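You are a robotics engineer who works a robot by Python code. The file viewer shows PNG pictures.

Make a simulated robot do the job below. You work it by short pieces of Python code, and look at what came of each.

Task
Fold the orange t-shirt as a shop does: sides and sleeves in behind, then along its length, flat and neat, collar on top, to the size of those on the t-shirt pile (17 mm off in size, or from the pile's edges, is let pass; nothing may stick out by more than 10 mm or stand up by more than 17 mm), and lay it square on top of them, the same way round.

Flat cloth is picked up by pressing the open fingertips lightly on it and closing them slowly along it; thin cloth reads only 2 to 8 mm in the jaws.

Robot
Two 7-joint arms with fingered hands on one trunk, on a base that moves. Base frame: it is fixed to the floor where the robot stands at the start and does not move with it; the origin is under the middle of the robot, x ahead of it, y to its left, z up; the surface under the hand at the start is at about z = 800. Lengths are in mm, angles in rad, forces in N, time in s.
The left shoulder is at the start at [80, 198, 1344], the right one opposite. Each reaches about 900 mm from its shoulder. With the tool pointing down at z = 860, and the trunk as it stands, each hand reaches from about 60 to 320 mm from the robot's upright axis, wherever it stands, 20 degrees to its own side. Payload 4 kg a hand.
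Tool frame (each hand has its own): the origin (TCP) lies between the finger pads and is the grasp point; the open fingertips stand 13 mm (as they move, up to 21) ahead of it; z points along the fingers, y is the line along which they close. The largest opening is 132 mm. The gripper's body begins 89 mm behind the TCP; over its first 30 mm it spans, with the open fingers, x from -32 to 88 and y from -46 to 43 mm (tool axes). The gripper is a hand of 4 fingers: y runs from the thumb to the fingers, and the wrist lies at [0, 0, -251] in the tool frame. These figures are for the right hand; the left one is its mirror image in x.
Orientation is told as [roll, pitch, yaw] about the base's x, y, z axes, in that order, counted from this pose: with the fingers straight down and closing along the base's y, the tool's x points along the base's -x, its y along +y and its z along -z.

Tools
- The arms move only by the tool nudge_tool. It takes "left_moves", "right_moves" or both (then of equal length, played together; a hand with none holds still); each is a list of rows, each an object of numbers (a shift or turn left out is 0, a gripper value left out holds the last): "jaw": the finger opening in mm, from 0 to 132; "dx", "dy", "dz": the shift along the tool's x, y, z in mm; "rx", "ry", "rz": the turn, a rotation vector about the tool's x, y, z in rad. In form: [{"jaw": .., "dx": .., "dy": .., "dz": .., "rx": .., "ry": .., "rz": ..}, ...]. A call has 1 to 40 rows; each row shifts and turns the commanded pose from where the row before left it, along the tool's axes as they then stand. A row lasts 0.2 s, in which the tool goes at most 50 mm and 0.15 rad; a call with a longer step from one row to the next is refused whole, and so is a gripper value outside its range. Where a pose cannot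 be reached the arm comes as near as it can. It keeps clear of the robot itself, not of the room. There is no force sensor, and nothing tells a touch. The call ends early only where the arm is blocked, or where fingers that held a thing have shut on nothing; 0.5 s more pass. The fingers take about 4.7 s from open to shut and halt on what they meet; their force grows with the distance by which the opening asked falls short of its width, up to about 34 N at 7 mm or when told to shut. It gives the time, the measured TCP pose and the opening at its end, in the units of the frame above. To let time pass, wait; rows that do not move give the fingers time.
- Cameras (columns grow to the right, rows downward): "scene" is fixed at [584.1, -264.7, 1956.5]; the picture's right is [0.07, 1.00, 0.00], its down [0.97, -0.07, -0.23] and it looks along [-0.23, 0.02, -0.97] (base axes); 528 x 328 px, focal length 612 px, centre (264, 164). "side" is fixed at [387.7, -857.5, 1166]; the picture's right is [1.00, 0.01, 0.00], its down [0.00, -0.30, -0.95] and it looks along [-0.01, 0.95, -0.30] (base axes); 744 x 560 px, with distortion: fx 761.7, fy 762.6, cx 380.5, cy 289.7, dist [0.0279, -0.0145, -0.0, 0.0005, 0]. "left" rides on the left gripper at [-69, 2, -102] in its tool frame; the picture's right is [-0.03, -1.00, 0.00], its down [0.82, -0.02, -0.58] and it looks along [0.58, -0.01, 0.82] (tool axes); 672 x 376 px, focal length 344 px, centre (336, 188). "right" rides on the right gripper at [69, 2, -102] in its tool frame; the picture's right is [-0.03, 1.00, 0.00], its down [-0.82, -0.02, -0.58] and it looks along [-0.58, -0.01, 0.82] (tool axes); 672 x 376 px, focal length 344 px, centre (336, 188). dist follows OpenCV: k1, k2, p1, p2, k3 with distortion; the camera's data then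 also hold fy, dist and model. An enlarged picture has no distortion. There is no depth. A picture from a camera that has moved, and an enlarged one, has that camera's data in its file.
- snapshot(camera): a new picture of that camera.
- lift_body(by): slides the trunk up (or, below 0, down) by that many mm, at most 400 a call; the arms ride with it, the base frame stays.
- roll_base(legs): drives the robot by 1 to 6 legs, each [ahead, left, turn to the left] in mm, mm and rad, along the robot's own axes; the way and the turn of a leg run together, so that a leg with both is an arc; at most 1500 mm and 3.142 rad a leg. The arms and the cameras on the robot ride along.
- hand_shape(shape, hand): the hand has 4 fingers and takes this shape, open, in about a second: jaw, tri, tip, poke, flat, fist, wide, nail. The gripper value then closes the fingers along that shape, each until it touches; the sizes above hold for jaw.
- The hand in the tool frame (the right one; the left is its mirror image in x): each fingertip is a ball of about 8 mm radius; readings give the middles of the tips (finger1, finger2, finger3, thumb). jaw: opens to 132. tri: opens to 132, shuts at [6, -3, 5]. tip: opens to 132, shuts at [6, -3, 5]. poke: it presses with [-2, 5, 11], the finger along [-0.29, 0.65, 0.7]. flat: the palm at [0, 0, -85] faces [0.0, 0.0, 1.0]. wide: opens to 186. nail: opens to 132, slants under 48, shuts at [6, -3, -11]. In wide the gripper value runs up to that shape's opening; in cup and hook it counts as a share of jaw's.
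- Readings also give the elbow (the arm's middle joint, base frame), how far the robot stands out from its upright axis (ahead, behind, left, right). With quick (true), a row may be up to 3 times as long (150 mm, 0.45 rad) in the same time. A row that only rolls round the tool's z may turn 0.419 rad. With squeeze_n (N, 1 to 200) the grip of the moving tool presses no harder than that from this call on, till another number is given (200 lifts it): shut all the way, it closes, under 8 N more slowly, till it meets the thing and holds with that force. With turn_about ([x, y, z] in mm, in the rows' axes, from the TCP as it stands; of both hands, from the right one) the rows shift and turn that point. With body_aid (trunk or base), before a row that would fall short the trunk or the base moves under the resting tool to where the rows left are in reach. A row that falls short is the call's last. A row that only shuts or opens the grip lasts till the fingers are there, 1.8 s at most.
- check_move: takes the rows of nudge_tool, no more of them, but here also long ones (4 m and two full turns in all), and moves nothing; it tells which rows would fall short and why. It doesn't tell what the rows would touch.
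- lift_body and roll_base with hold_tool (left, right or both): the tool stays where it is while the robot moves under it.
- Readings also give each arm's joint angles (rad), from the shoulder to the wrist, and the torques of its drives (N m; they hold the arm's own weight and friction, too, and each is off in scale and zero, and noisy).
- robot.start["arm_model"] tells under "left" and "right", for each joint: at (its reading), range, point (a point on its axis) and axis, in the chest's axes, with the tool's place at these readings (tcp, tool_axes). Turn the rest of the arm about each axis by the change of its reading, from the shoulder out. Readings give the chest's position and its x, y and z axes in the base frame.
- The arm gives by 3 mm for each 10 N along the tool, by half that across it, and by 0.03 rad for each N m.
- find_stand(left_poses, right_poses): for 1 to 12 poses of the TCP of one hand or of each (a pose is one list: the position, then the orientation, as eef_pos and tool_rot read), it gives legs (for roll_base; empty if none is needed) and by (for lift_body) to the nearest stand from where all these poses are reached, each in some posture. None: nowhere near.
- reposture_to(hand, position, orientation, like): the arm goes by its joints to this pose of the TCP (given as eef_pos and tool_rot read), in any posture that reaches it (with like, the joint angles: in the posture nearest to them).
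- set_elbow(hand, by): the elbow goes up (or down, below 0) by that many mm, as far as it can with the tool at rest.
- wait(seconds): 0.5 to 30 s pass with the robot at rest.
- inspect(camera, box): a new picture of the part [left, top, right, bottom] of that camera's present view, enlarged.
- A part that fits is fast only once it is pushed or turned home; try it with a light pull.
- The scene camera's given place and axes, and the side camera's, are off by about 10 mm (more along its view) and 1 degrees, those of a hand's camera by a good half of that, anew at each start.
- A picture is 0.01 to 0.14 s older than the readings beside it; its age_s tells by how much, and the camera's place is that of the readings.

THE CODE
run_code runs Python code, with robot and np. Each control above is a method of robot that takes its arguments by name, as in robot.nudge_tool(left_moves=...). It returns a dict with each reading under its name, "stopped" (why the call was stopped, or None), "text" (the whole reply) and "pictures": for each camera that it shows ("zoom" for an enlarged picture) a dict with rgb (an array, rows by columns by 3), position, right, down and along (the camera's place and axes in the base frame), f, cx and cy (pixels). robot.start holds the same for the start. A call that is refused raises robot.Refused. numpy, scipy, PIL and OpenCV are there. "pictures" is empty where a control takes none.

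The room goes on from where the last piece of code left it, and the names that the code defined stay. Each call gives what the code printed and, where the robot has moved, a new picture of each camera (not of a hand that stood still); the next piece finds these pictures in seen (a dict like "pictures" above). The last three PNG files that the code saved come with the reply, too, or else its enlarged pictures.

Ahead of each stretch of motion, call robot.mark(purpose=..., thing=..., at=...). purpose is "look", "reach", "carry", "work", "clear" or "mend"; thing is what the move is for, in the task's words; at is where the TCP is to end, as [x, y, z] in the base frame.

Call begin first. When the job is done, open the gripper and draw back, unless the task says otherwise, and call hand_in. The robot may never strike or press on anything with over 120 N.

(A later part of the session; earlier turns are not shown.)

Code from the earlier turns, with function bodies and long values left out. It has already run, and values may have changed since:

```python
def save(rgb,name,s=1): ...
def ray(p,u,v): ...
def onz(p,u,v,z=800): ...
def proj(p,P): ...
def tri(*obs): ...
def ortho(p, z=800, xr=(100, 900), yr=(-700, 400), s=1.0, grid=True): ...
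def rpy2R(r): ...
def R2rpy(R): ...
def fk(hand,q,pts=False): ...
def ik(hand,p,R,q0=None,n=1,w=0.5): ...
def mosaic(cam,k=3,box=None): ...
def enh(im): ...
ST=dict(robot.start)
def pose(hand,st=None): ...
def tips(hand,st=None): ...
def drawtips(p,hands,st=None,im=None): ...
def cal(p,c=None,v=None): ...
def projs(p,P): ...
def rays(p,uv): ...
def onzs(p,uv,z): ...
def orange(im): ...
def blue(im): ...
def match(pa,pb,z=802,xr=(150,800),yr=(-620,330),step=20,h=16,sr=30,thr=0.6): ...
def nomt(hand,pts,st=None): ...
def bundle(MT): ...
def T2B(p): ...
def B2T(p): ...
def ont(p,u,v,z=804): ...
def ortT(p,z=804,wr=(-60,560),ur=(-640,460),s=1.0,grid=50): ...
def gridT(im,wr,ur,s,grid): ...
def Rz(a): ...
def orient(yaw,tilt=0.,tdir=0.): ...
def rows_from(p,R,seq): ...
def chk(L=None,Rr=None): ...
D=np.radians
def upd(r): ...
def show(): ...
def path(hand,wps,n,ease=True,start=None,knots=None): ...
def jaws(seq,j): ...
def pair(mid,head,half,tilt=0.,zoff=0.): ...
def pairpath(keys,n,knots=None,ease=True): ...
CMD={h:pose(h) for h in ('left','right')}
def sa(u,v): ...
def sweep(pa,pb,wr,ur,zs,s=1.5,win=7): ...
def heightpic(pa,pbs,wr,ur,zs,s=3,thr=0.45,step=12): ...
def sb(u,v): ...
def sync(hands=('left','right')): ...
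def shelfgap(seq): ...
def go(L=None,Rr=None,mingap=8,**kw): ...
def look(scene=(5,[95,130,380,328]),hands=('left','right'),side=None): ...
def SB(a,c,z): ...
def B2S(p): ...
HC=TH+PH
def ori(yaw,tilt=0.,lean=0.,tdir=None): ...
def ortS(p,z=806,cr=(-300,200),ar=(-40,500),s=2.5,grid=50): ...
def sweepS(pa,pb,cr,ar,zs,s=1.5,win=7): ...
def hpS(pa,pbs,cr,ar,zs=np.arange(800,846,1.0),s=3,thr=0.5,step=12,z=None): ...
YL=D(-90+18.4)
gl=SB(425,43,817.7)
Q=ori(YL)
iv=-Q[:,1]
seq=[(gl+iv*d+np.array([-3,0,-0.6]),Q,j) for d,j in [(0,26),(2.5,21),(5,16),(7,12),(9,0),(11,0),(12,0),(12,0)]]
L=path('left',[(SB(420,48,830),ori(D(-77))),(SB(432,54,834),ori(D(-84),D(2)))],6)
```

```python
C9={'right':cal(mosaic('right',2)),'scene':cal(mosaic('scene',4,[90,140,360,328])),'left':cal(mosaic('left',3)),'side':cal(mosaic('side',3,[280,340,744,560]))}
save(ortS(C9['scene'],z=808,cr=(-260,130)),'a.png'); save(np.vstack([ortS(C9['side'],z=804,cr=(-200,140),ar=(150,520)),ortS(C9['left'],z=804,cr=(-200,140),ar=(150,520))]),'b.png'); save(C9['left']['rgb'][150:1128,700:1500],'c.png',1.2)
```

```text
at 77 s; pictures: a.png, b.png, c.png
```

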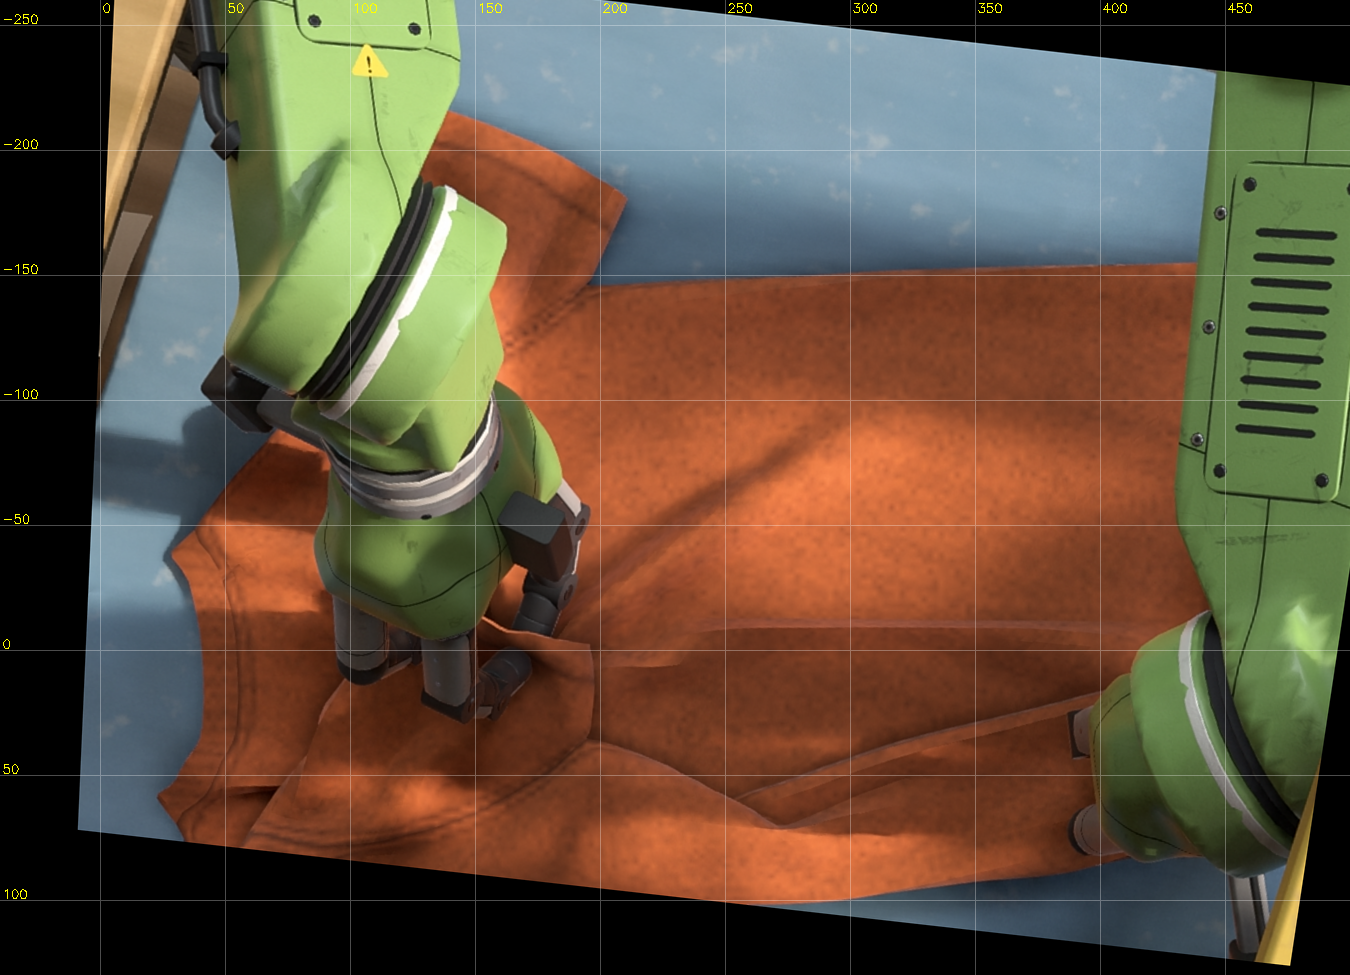

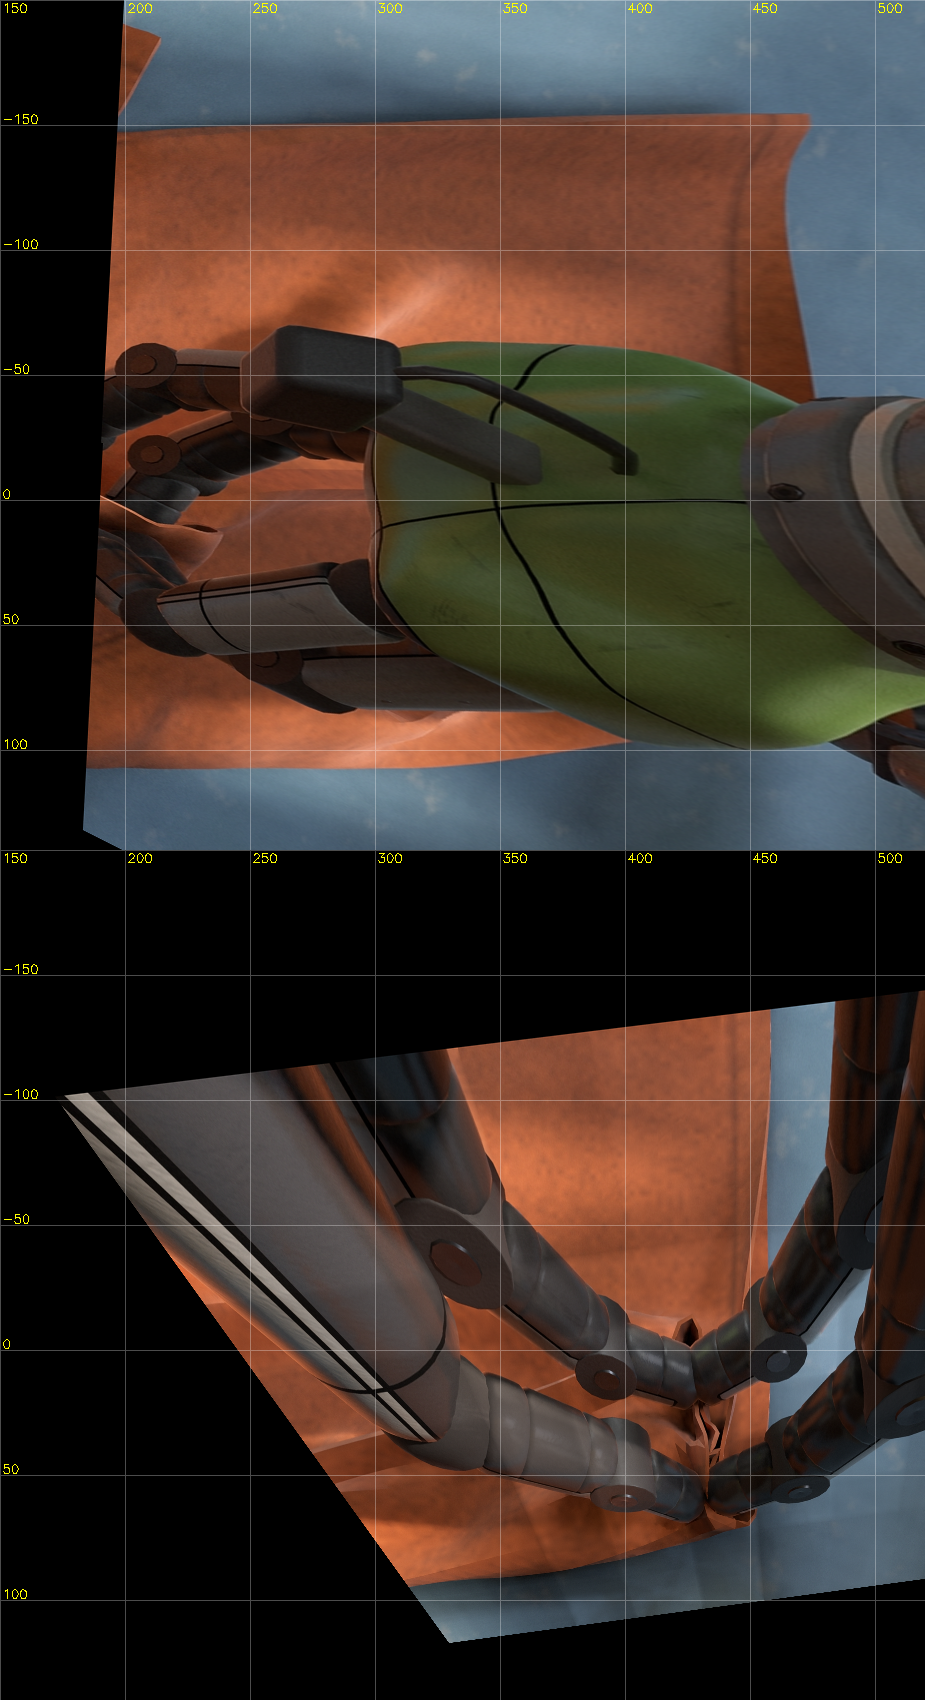

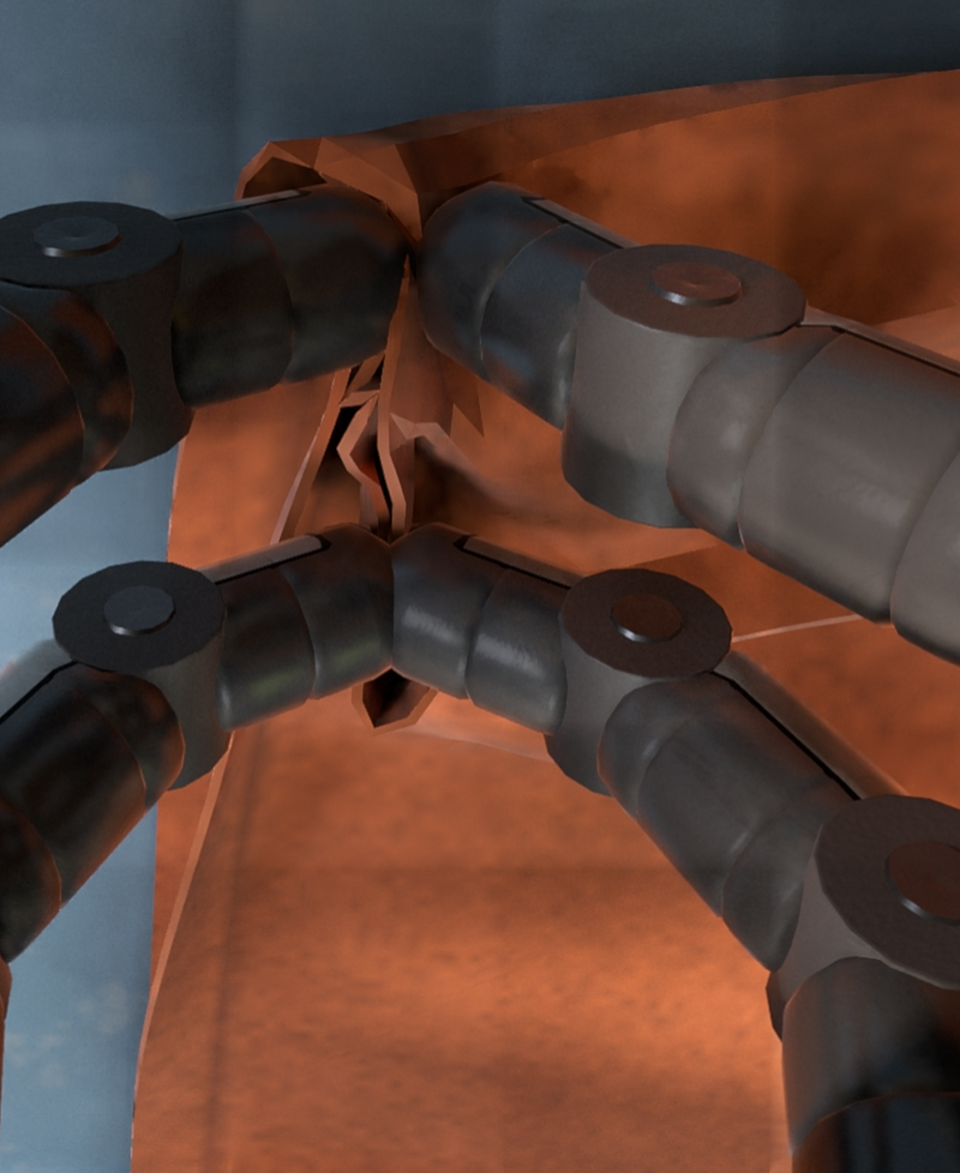

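```python
L1=path('left',[(SB(446,75,822),ori(D(-90),D(12)))],5)
R1=path('right',[(SB(153,-9,823),ori(D(-28),D(17)))],5)
r=None
robot.mark(purpose='work',thing='orange t-shirt',at=L1[-1][0].round(0).tolist())
r=go(L1,R1); show()
# open; the sleeve's edge is tipped inward by the far fingers
pl,Ql=CMD['left']; pr,Qr=CMD['right']; iw=Qr[:,1].copy(); iw[2]=0; iw/=np.linalg.norm(iw)
L2=[(pl+[0,0,z],Ql,j) for z,j in [(0,18),(1,24),(3,30),(8,30)]]
R2=[(pr+iw*d+[0,0,z],Qr,j) for d,z,j in [(3,1,20),(8,3,26),(16,5,32),(28,7,32)]]
L2+=jaws(path('left',[(SB(455,45,846),ori(D(-75),D(16))),(SB(462,-30,872),ori(D(-35),D(12))),(SB(465,-95,885),ori(D(0),D(5)))],12,start=L2[-1][:2]),40)
R2+=jaws(path('right',[(R2[-1][0]+iw*16+[0,0,8],Qr),(SB(80,-45,885),ori(D(-12),D(10))),(SB(30,-30,905),ori(0,D(6)))],12,start=R2[-1][:2]),40)
go(L2,R2,dry=True)
```

```text
left T [289.4 -61.3 823.1] err [-2.6  0.6  1.1] rot err [-0.004  0.     0.003] jaw 13.0 tipz [0.5 0.9 1.  2. ] low [818.2 810.4 810.4 816.8] tq [-0.01, 19.86, 13.4, 6.27, -0.08, -0.28, -0.03]
right T [ 303.5 -365.7  823.5] err [ 0.8 -0.1  0.5] rot err [ 0.002 -0.004  0.001] jaw 14.8 tipz [0.4 0.6 1.9 2.3] low [811.2 815.6 818.1 813.1] tq [-0.13, 12.82, 11.52, 5.85, -0.16, -0.19, 0.25]
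t 79.1 base [-121.5, -327.6, -0.005] chest [-115.8, -324.5, 1363.1]
shelf gap 20
shelf gap 254
left_moves 16 18.9 0.168
right_moves 16 23.8 0.067
every row is in reach
at 79 s; pictures: scene, right, left, side
```

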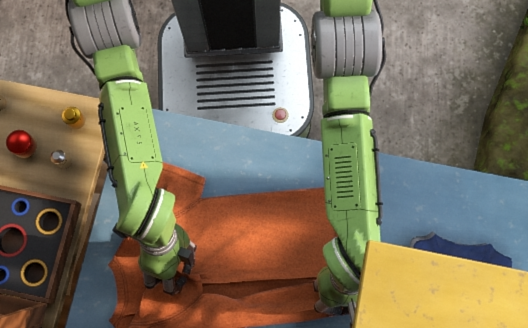

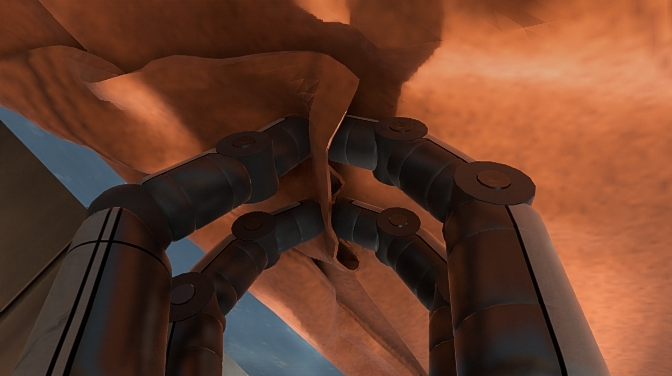

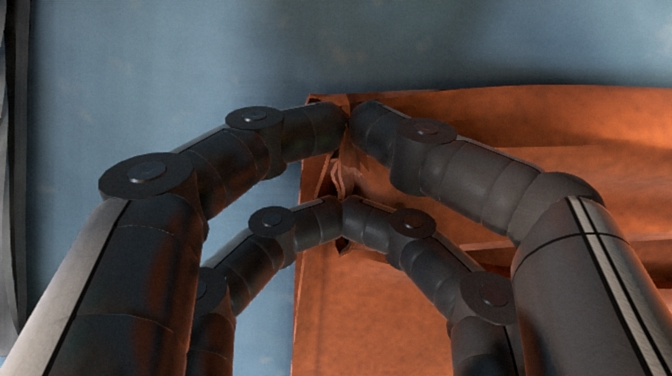

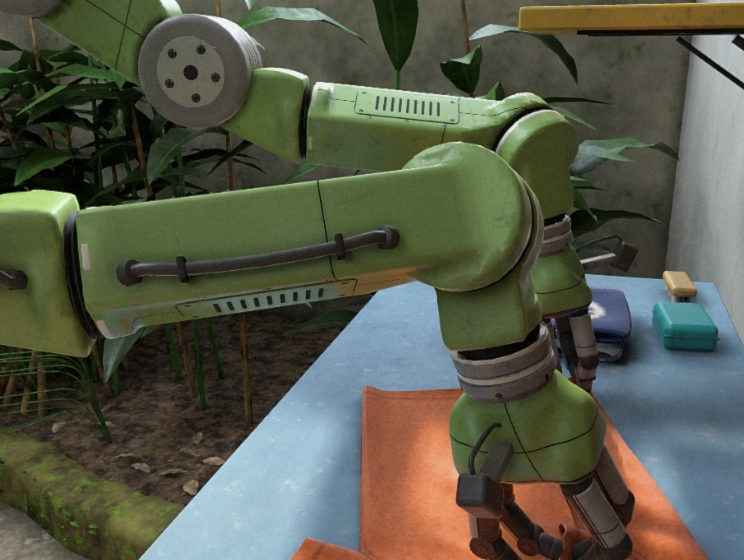

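```python
robot.mark(purpose='clear',thing='orange t-shirt',at=R2[-1][0].round(0).tolist())
R2=R2[:4]+jaws(path('right',[(R2[3][0]+iw*16+[0,0,8],Qr),(SB(80,-45,880),ori(D(-12),D(10))),(SB(15,-15,905),ori(0,D(6)))],9,start=R2[3][:2]),40)
r=go(None,R2); show()
C9={'right':cal(mosaic('right',3)),'scene':cal(mosaic('scene',5,[90,140,360,328])),'left':cal(mosaic('left',3)),'side':cal(mosaic('side',3,[280,340,744,560]))}
save(ortS(C9['scene'],z=808,cr=(-260,130)),'a.png'); save(C9['right']['rgb'],'b.png',0.75); save(C9['side']['rgb'],'c.png')
```

```text
left T [289.6 -61.6 823.4] err [-2.5  0.3  1.4] rot err [-0.002  0.     0.003] jaw 13.0 tipz [0.5 0.9 1.  2. ] low [818.6 810.7 810.7 817.1] tq [0.0, 19.11, 13.2, 6.36, 0.04, -0.33, 0.03]
right T [ 338.9 -498.8  905. ] err [-0.7  0.3  0. ] rot err [ 0.002  0.002 -0.002] jaw 38.5 tipz [6.  6.1 4.9 4.4] low [888.1 888.2 895.1 895.4] tq [-0.2, 14.58, 12.79, 5.75, -0.06, -0.01, 0.23]
t 82.9 base [-121.5, -327.6, -0.005] chest [-115.6, -325.0, 1363.1]
at 83 s; pictures: scene, right, side, a.png, b.png, c.png
```

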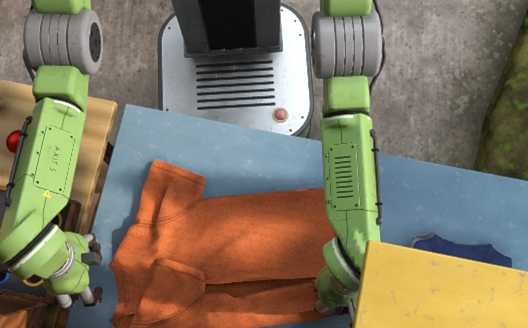

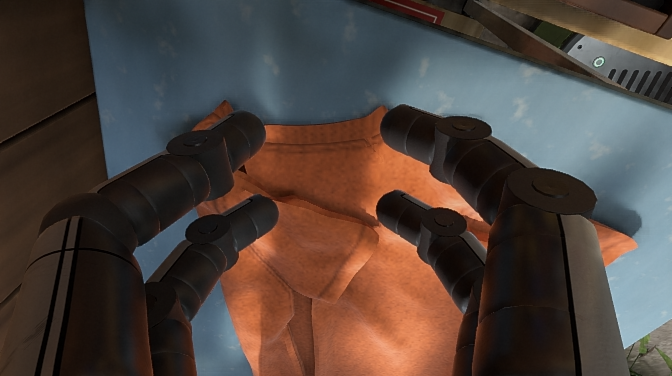

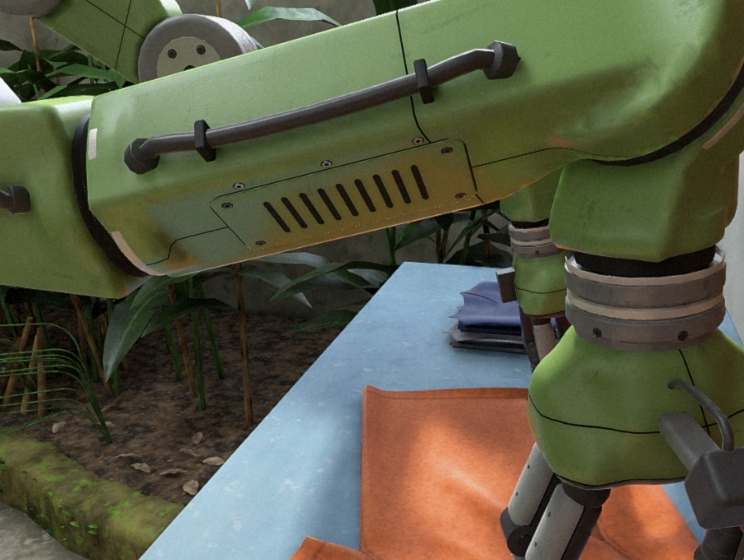

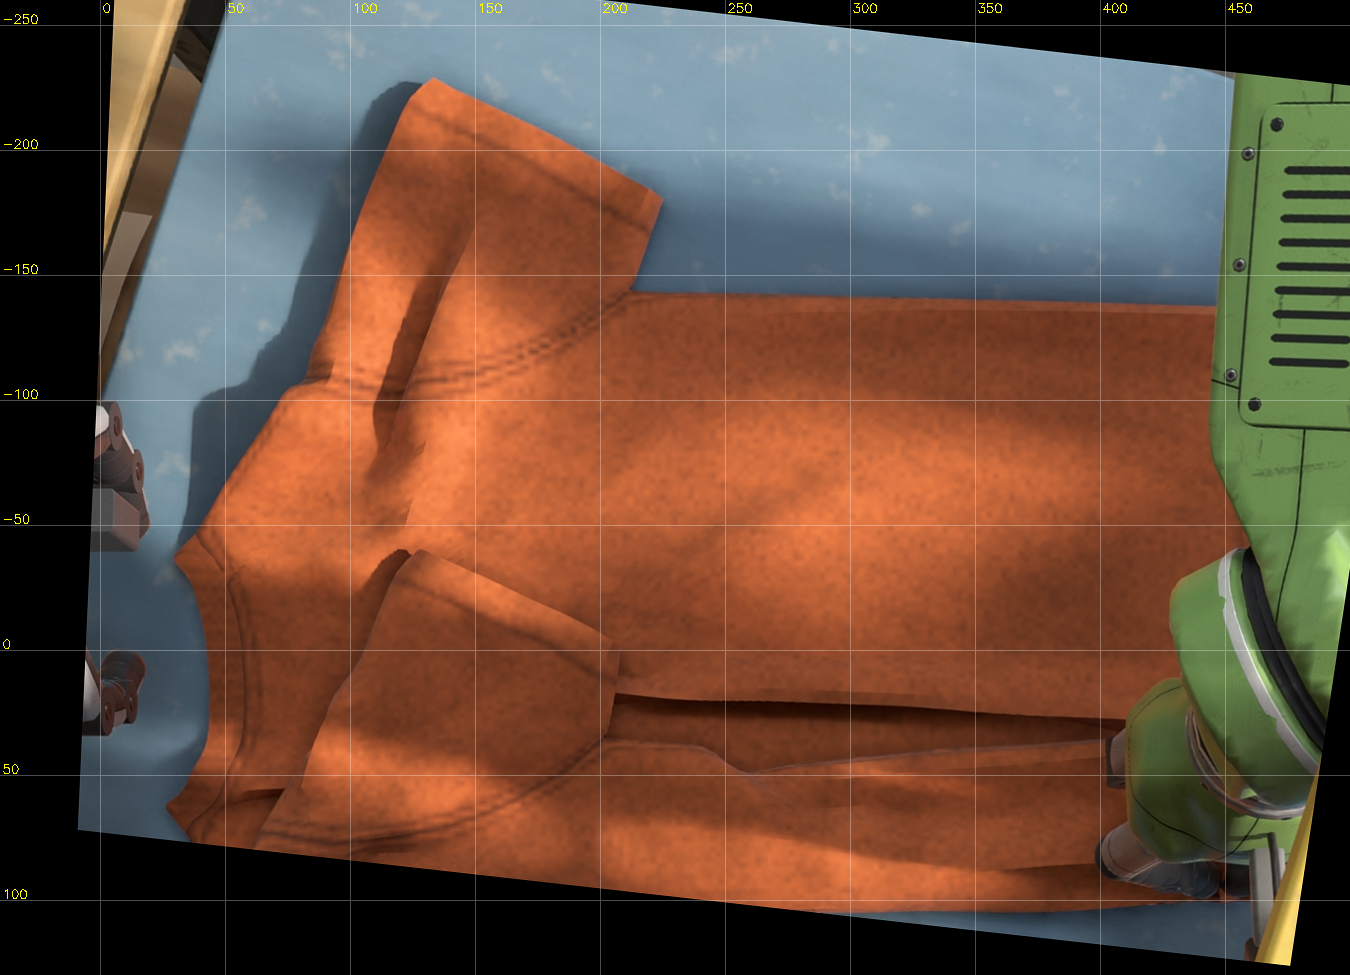

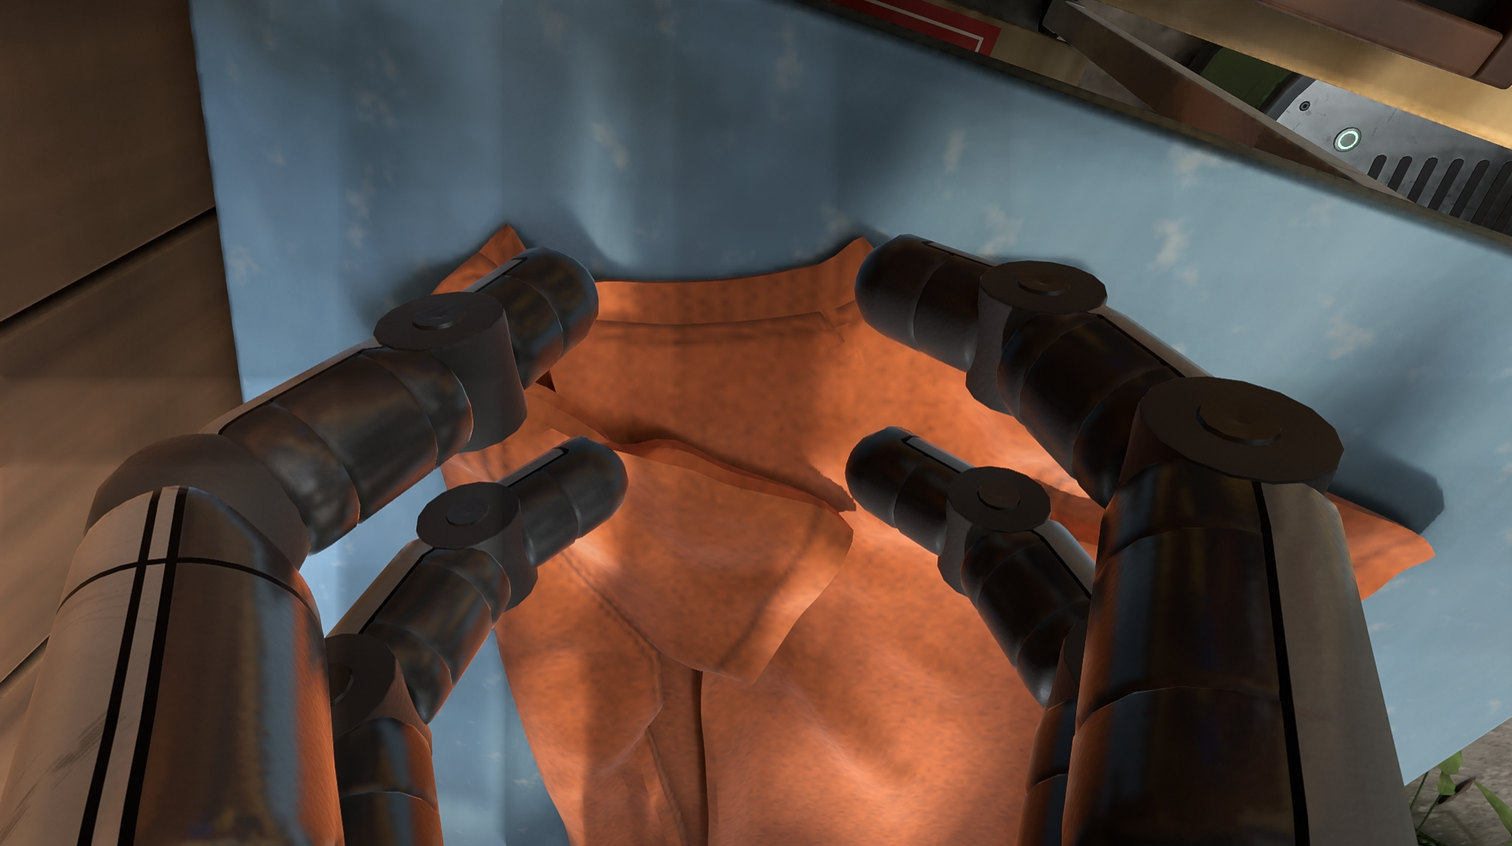

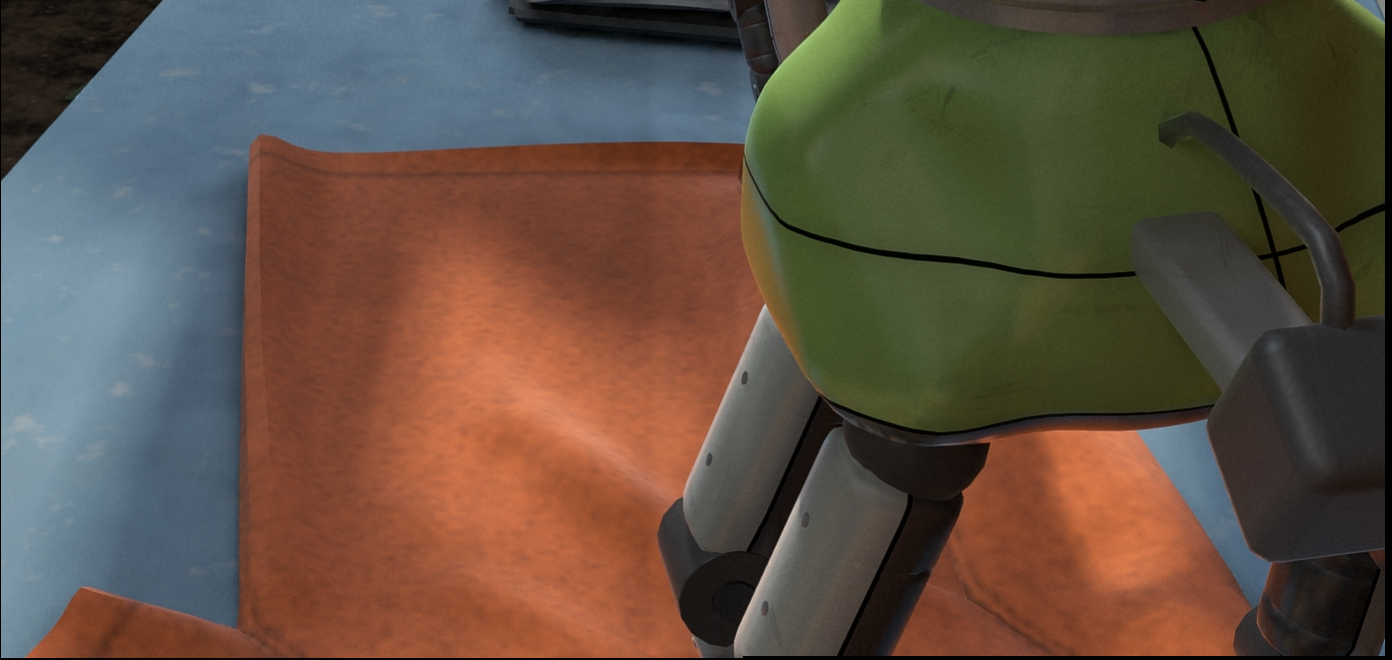

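```python
pl,Ql=CMD['left']
L=[(pl+[0,0,z],Ql,j) for z,j in [(0,18),(1,24),(3,30),(8,32)]]
L+=jaws(path('left',[(SB(452,45,845),ori(D(-75),D(16))),(SB(452,-40,862),ori(D(-35),D(10))),(SB(447,-120,858),ori(D(0),D(2)))],14,start=L[-1][:2]),32)
Rr=jaws(path('right',[(SB(80,-120,895),ori(D(14),D(4))),(SB(163,-190,858),ori(D(28.3),D(2)))],18),32)
print(ori(D(28.3))[:,1]@np.array([np.cos(HC),np.sin(HC),0]),ori(D(28.3))[:,1]@np.array([-np.sin(HC),np.cos(HC),0]))
go(L,Rr,dry=True)
```

```text
-0.880477353509162 -0.47408820904711624
shelf gap 20
shelf gap 297
left_moves 18 18.0 0.145
right_moves 18 16.2 0.036
every row is in reach
at 83 s; pictures: scene, side
```

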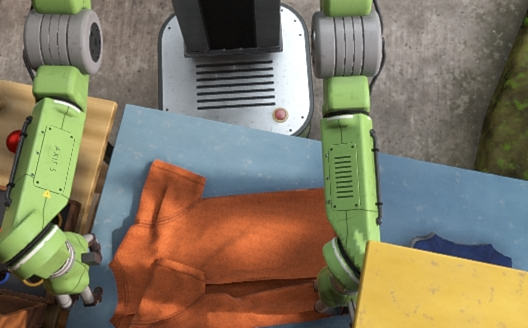

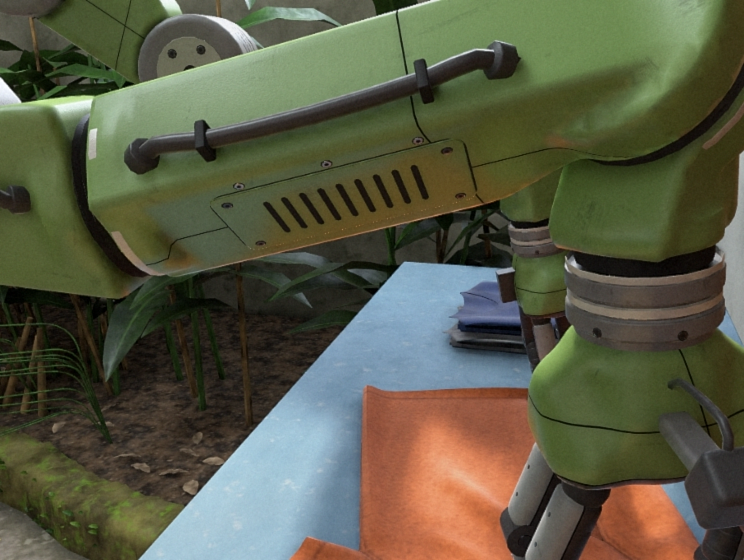

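```python
Rr=jaws(path('right',[(SB(80,-120,895),ori(D(-14),D(4))),(SB(163,-190,858),ori(D(-28.3),D(2)))],18),32)
robot.mark(purpose='reach',thing='orange t-shirt',at=Rr[-1][0].round(0).tolist())
r=go(L,Rr); show()
C9={'right':cal(mosaic('right',2)),'scene':cal(mosaic('scene',4,[90,140,380,328])),'left':cal(mosaic('left',2))}
save(ortS(C9['scene'],z=806,cr=(-260,130)),'a.png'); save(np.hstack([ortS(C9['right'],z=804,cr=(-260,130),ar=(60,330)),ortS(C9['left'],z=804,cr=(-260,130),ar=(250,520))]),'b.png')
```

```text
left T [ 103.4 -121.4  859.5] err [-3.  -0.1  1.5] rot err [ 0.    -0.003  0.004] jaw 31.7 tipz [5.4 4.7 5.4 4.7] low [845.2 845.9 847.  847.7] tq [-0.25, 11.59, 10.76, 5.93, 0.03, -0.06, -0.01]
right T [ 126.7 -411.4  858.2] err [-0.6  1.   0.2] rot err [ 0.003 -0.004 -0.001] jaw 32.4 tipz [5.4 5.  4.9 5. ] low [843.6 844.8 846.5 845.6] tq [0.12, 7.82, 9.95, 5.61, -0.03, 0.05, 0.19]
t 87.2 base [-121.5, -327.6, -0.005] chest [-117.6, -324.6, 1360.8]
at 87 s; pictures: scene, right, left, side, a.png, b.png
```

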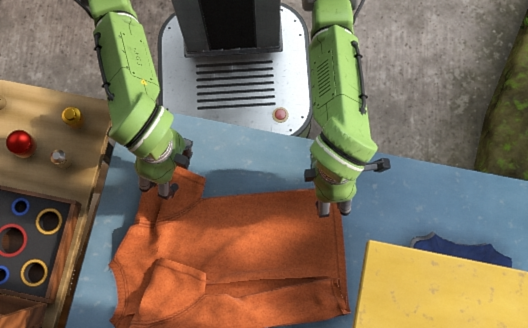

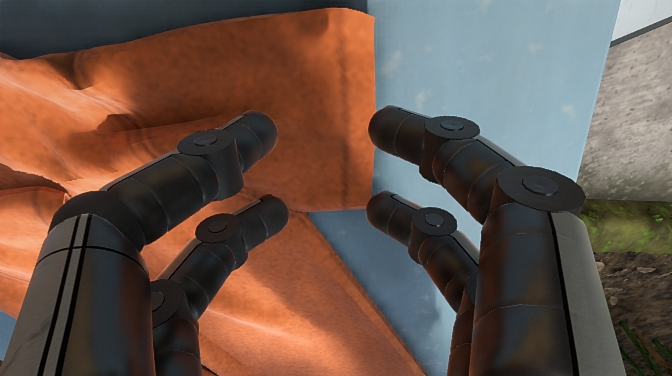

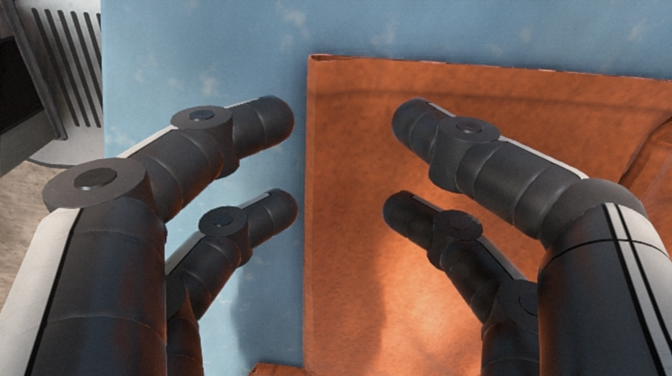

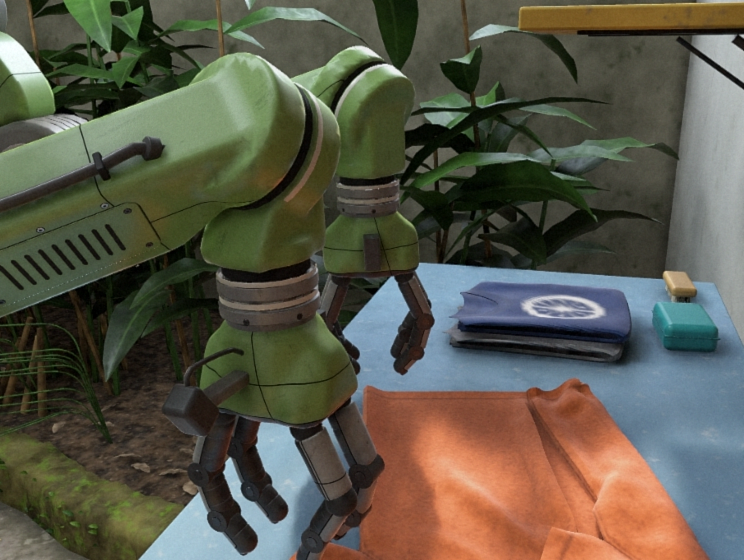

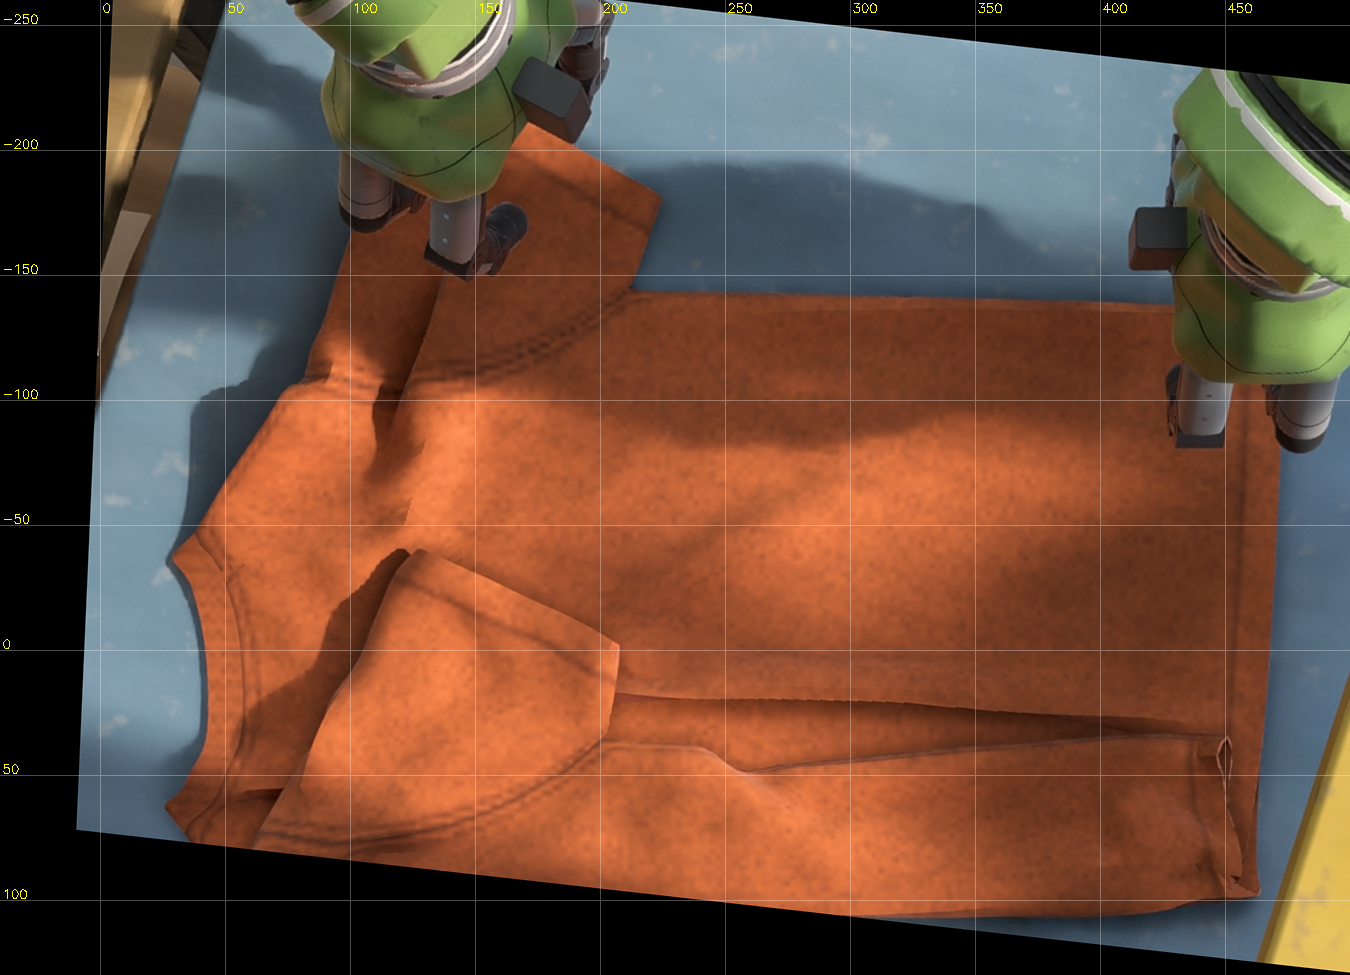

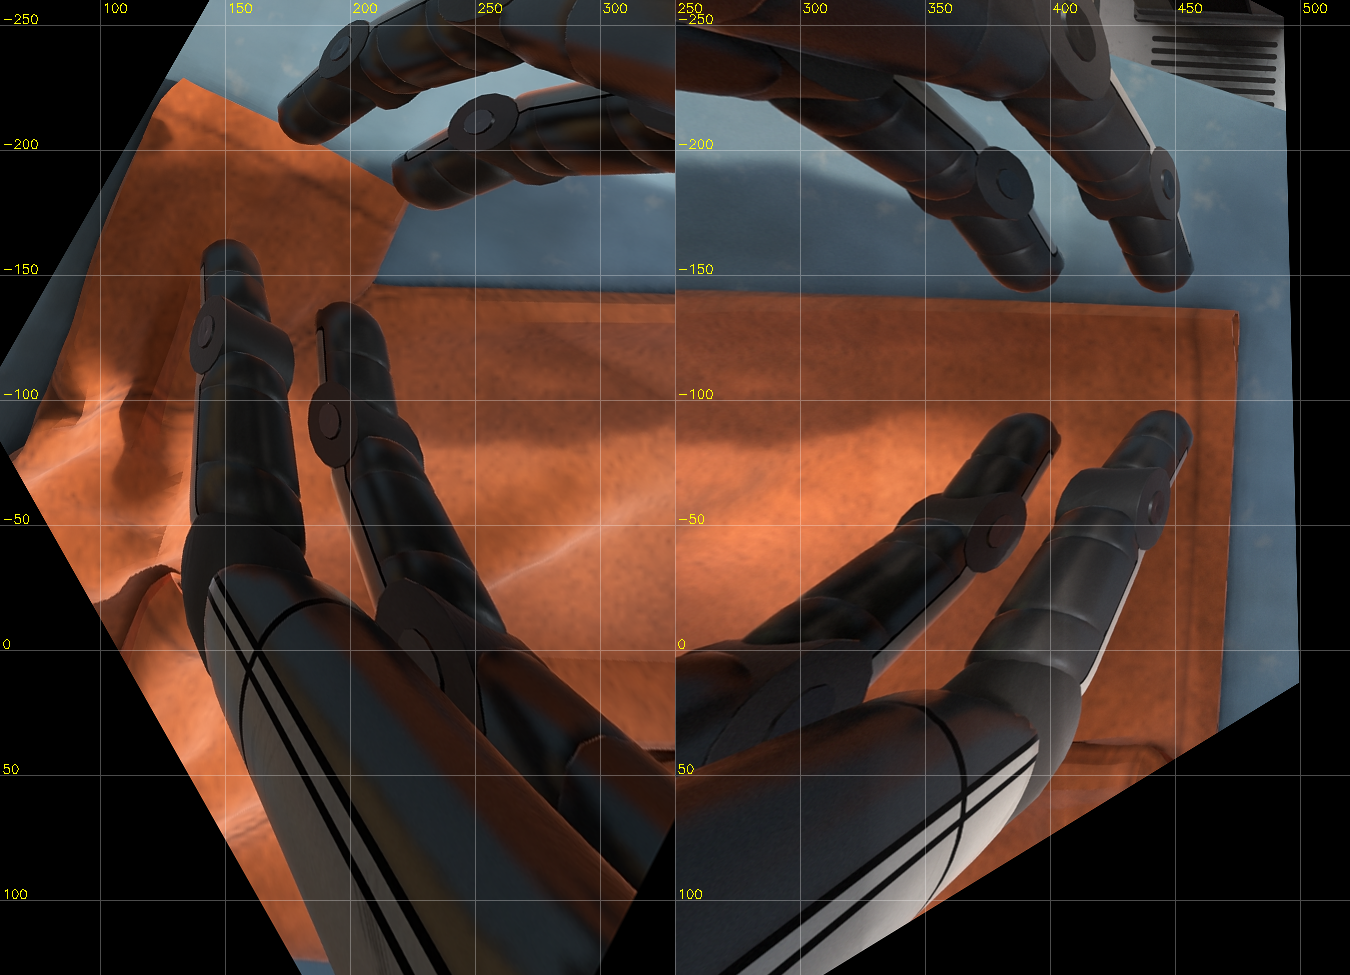

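```python
CMD['left']=(pose('left')[0]-[0,0,0.4],CMD['left'][1])
QL=ori(D(-1.5),D(2)); QR=ori(D(-28.3),D(2))
gl=SB(445,-119,813.5); gr=SB(165,-191,813.5)
def inward(Q):
    v=-Q[:,1].copy(); v[2]=0; return v/np.linalg.norm(v)
L=jaws(path('left',[(gl+[0,0,12],QL),(gl,QL)],5,knots=[0,.6,1]),32); Rr=jaws(path('right',[(gr+[0,0,12],QR),(gr,QR)],5,knots=[0,.6,1]),32)
robot.mark(purpose='reach',thing='orange t-shirt',at=gr.round(0).tolist())
r=go(L,Rr); show()
```

```text
left T [ 107.6 -121.8  815.2] err [-0.2  0.4  1.7] rot err [-0.003 -0.002  0.002] jaw 32.0 tipz [5.4 4.7 5.4 4.9] low [800.9 801.7 802.7 803.1] tq [-0.03, 9.7, 8.89, 5.83, 0.09, -0.06, 0.11]
right T [ 126.  -409.5  815.3] err [0.4 1.1 1.8] rot err [ 0.003 -0.004  0.001] jaw 32.8 tipz [5.4 5.  4.9 5. ] low [800.7 801.9 803.6 802.7] tq [0.13, 6.9, 8.34, 4.44, -0.25, -0.31, 0.24]
t 88.5 base [-121.5, -327.6, -0.005] chest [-118.6, -324.4, 1361.0]
at 88 s; pictures: scene, right, left, side
```

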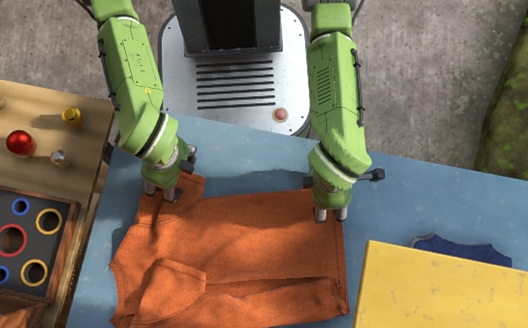

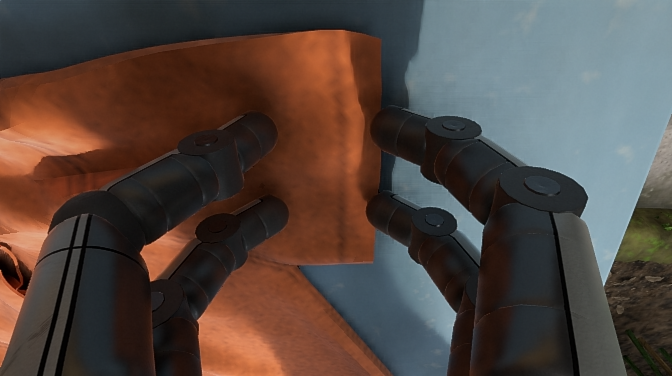

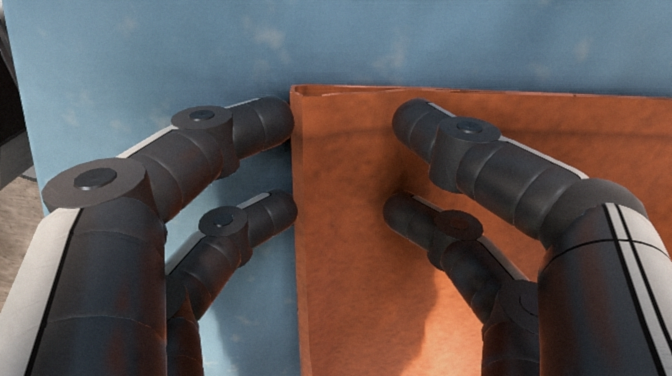

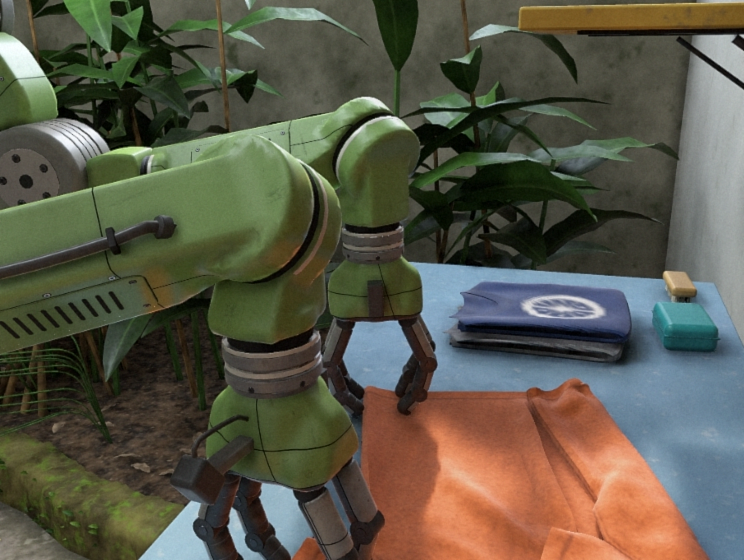

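```python
prof=[(1,28),(3,23),(5.5,18),(8,12),(11,0),(13,0),(15,0),(15,0)]
L=[(gl+inward(QL)*d+[0,0,0.3],QL,j) for d,j in prof]; Rr=[(gr+inward(QR)*d+[0,0,0.3],QR,j) for d,j in prof]
robot.mark(purpose='work',thing='orange t-shirt',at=Rr[-1][0].round(0).tolist())
r=go(L,Rr); show(); print(ST['left_fingertips'],ST['right_fingertips'])
a=robot.inspect(camera='left',box=[200,40,460,280]); a=robot.inspect(camera='right',box=[200,40,460,280])
```

```text
left T [ 122.1 -117.7  814.7] err [-0.1  0.2  0.9] rot err [-0.001  0.002  0.002] jaw 15.5 tipz [1.6 1.2 0.7 2.3] low [804.8 805.3 806.3 804.7] tq [-0.17, 11.36, 10.08, 6.15, -0.01, -0.22, 0.02]
right T [ 140.1 -412.7  813.3] err [-0.3  0.8 -0.5] rot err [ 0.005 -0.005  0.001] jaw 15.8 tipz [1.5 1.  0.7 0.8] low [803.2 804.5 805.3 804.3] tq [-0.11, 7.62, 9.68, 5.42, -0.19, -0.03, 0.21]
t 90.9 base [-121.5, -327.6, -0.005] chest [-117.9, -324.6, 1360.9]
[[-17.2, 7.8, 1.6], [17.6, 7.5, 1.2], [18.4, -7.8, 0.7], [-17.8, -9.0, 2.3]] [[17.9, 6.3, 1.5], [-17.6, 7.7, 1.0], [-17.9, -7.8, 0.7], [18.6, -8.4, 0.8]]
at 91 s; pictures: scene, right, left, side, 784_zoom.png, 785_zoom.png
```

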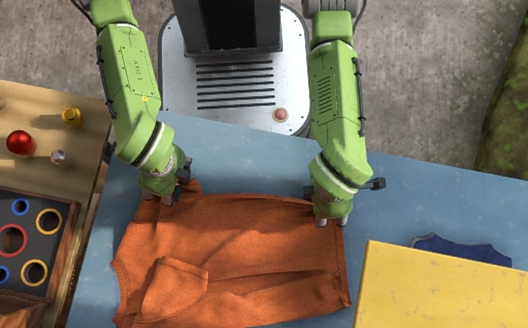

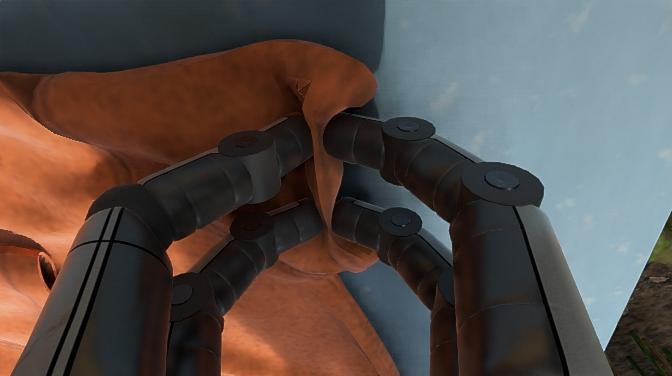

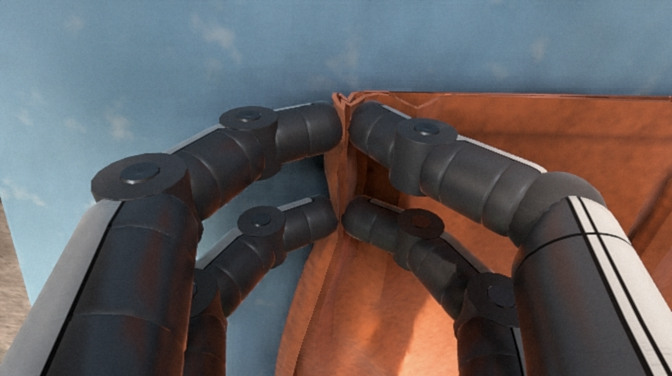

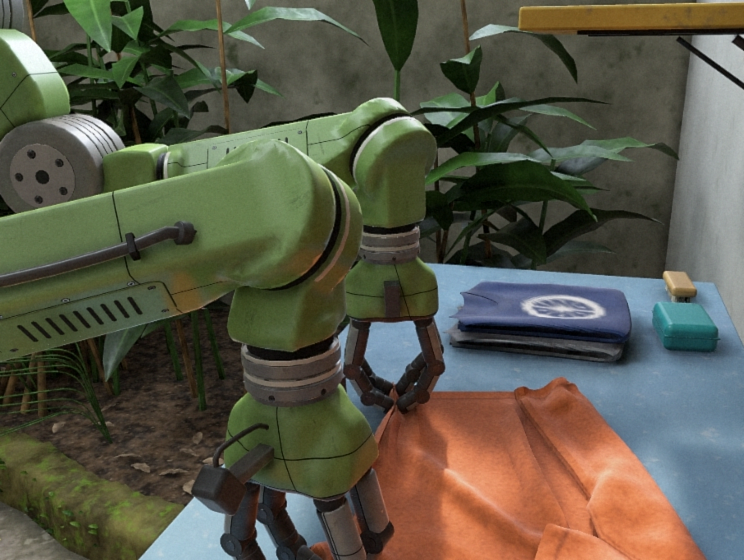

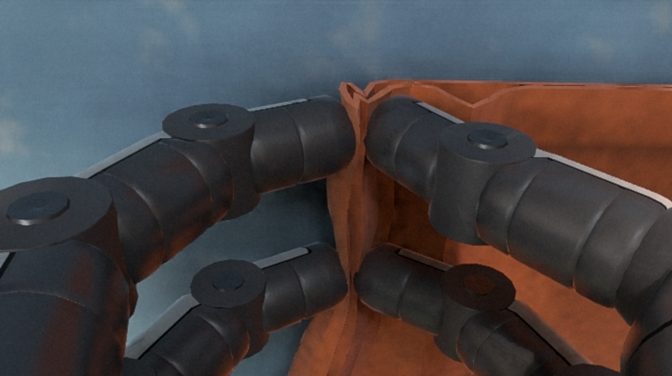

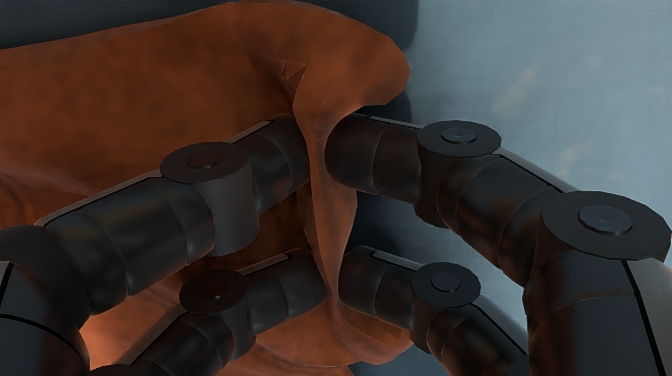

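```python
sl=B2S(CMD['left'][0]); sr=B2S(CMD['right'][0]); print(sl,sr)
L=path('left',[(SB(sl[0],sl[1]-28,820),ori(D(-1.5),D(2)))],7); Rr=path('right',[(SB(sr[0]+2,sr[1]-42,820),ori(D(-31),D(2)))],7)
robot.mark(purpose='work',thing='orange t-shirt',at=Rr[-1][0].round(0).tolist())
r=go(L,Rr); show()
C9={'right':cal(mosaic('right',2)),'scene':cal(mosaic('scene',5,[90,130,380,328])),'side':cal(mosaic('side',3,[280,340,744,560]))}
save(ortS(C9['scene'],z=806,cr=(-280,130)),'a.png'); save(C9['side']['rgb'],'b.png'); save(hpS(C9['scene'],[C9['side'],C9['right']],(-200,110),(0,490),s=2.8,step=12),'c.png')
```

```text
[ 444.6071066  -104.00514639  813.8       ] [ 157.88531715 -177.79464927  813.8       ]
left T [  95.6 -126.3  819.6] err [ 0.1  0.3 -0.4] rot err [-0.003  0.002  0.002] jaw 15.5 tipz [0.9 1.2 0.7 2.3] low [810.4 810.2 811.2 809.6] tq [0.13, 10.8, 10.08, 6.35, 0.07, -0.24, 0.05]
right T [ 100.2 -424.   819.2] err [ 0.2  0.4 -0.8] rot err [ 0.002 -0.002  0.005] jaw 15.8 tipz [1.5 1.  0.7 0.8] low [809.1 810.3 811.1 810.3] tq [-0.22, 5.84, 9.24, 5.65, -0.14, 0.07, 0.23]
t 93.2 base [-121.5, -327.6, -0.005] chest [-117.7, -324.6, 1360.8]
at 93 s; pictures: scene, right, left, side, a.png, b.png, c.png
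```

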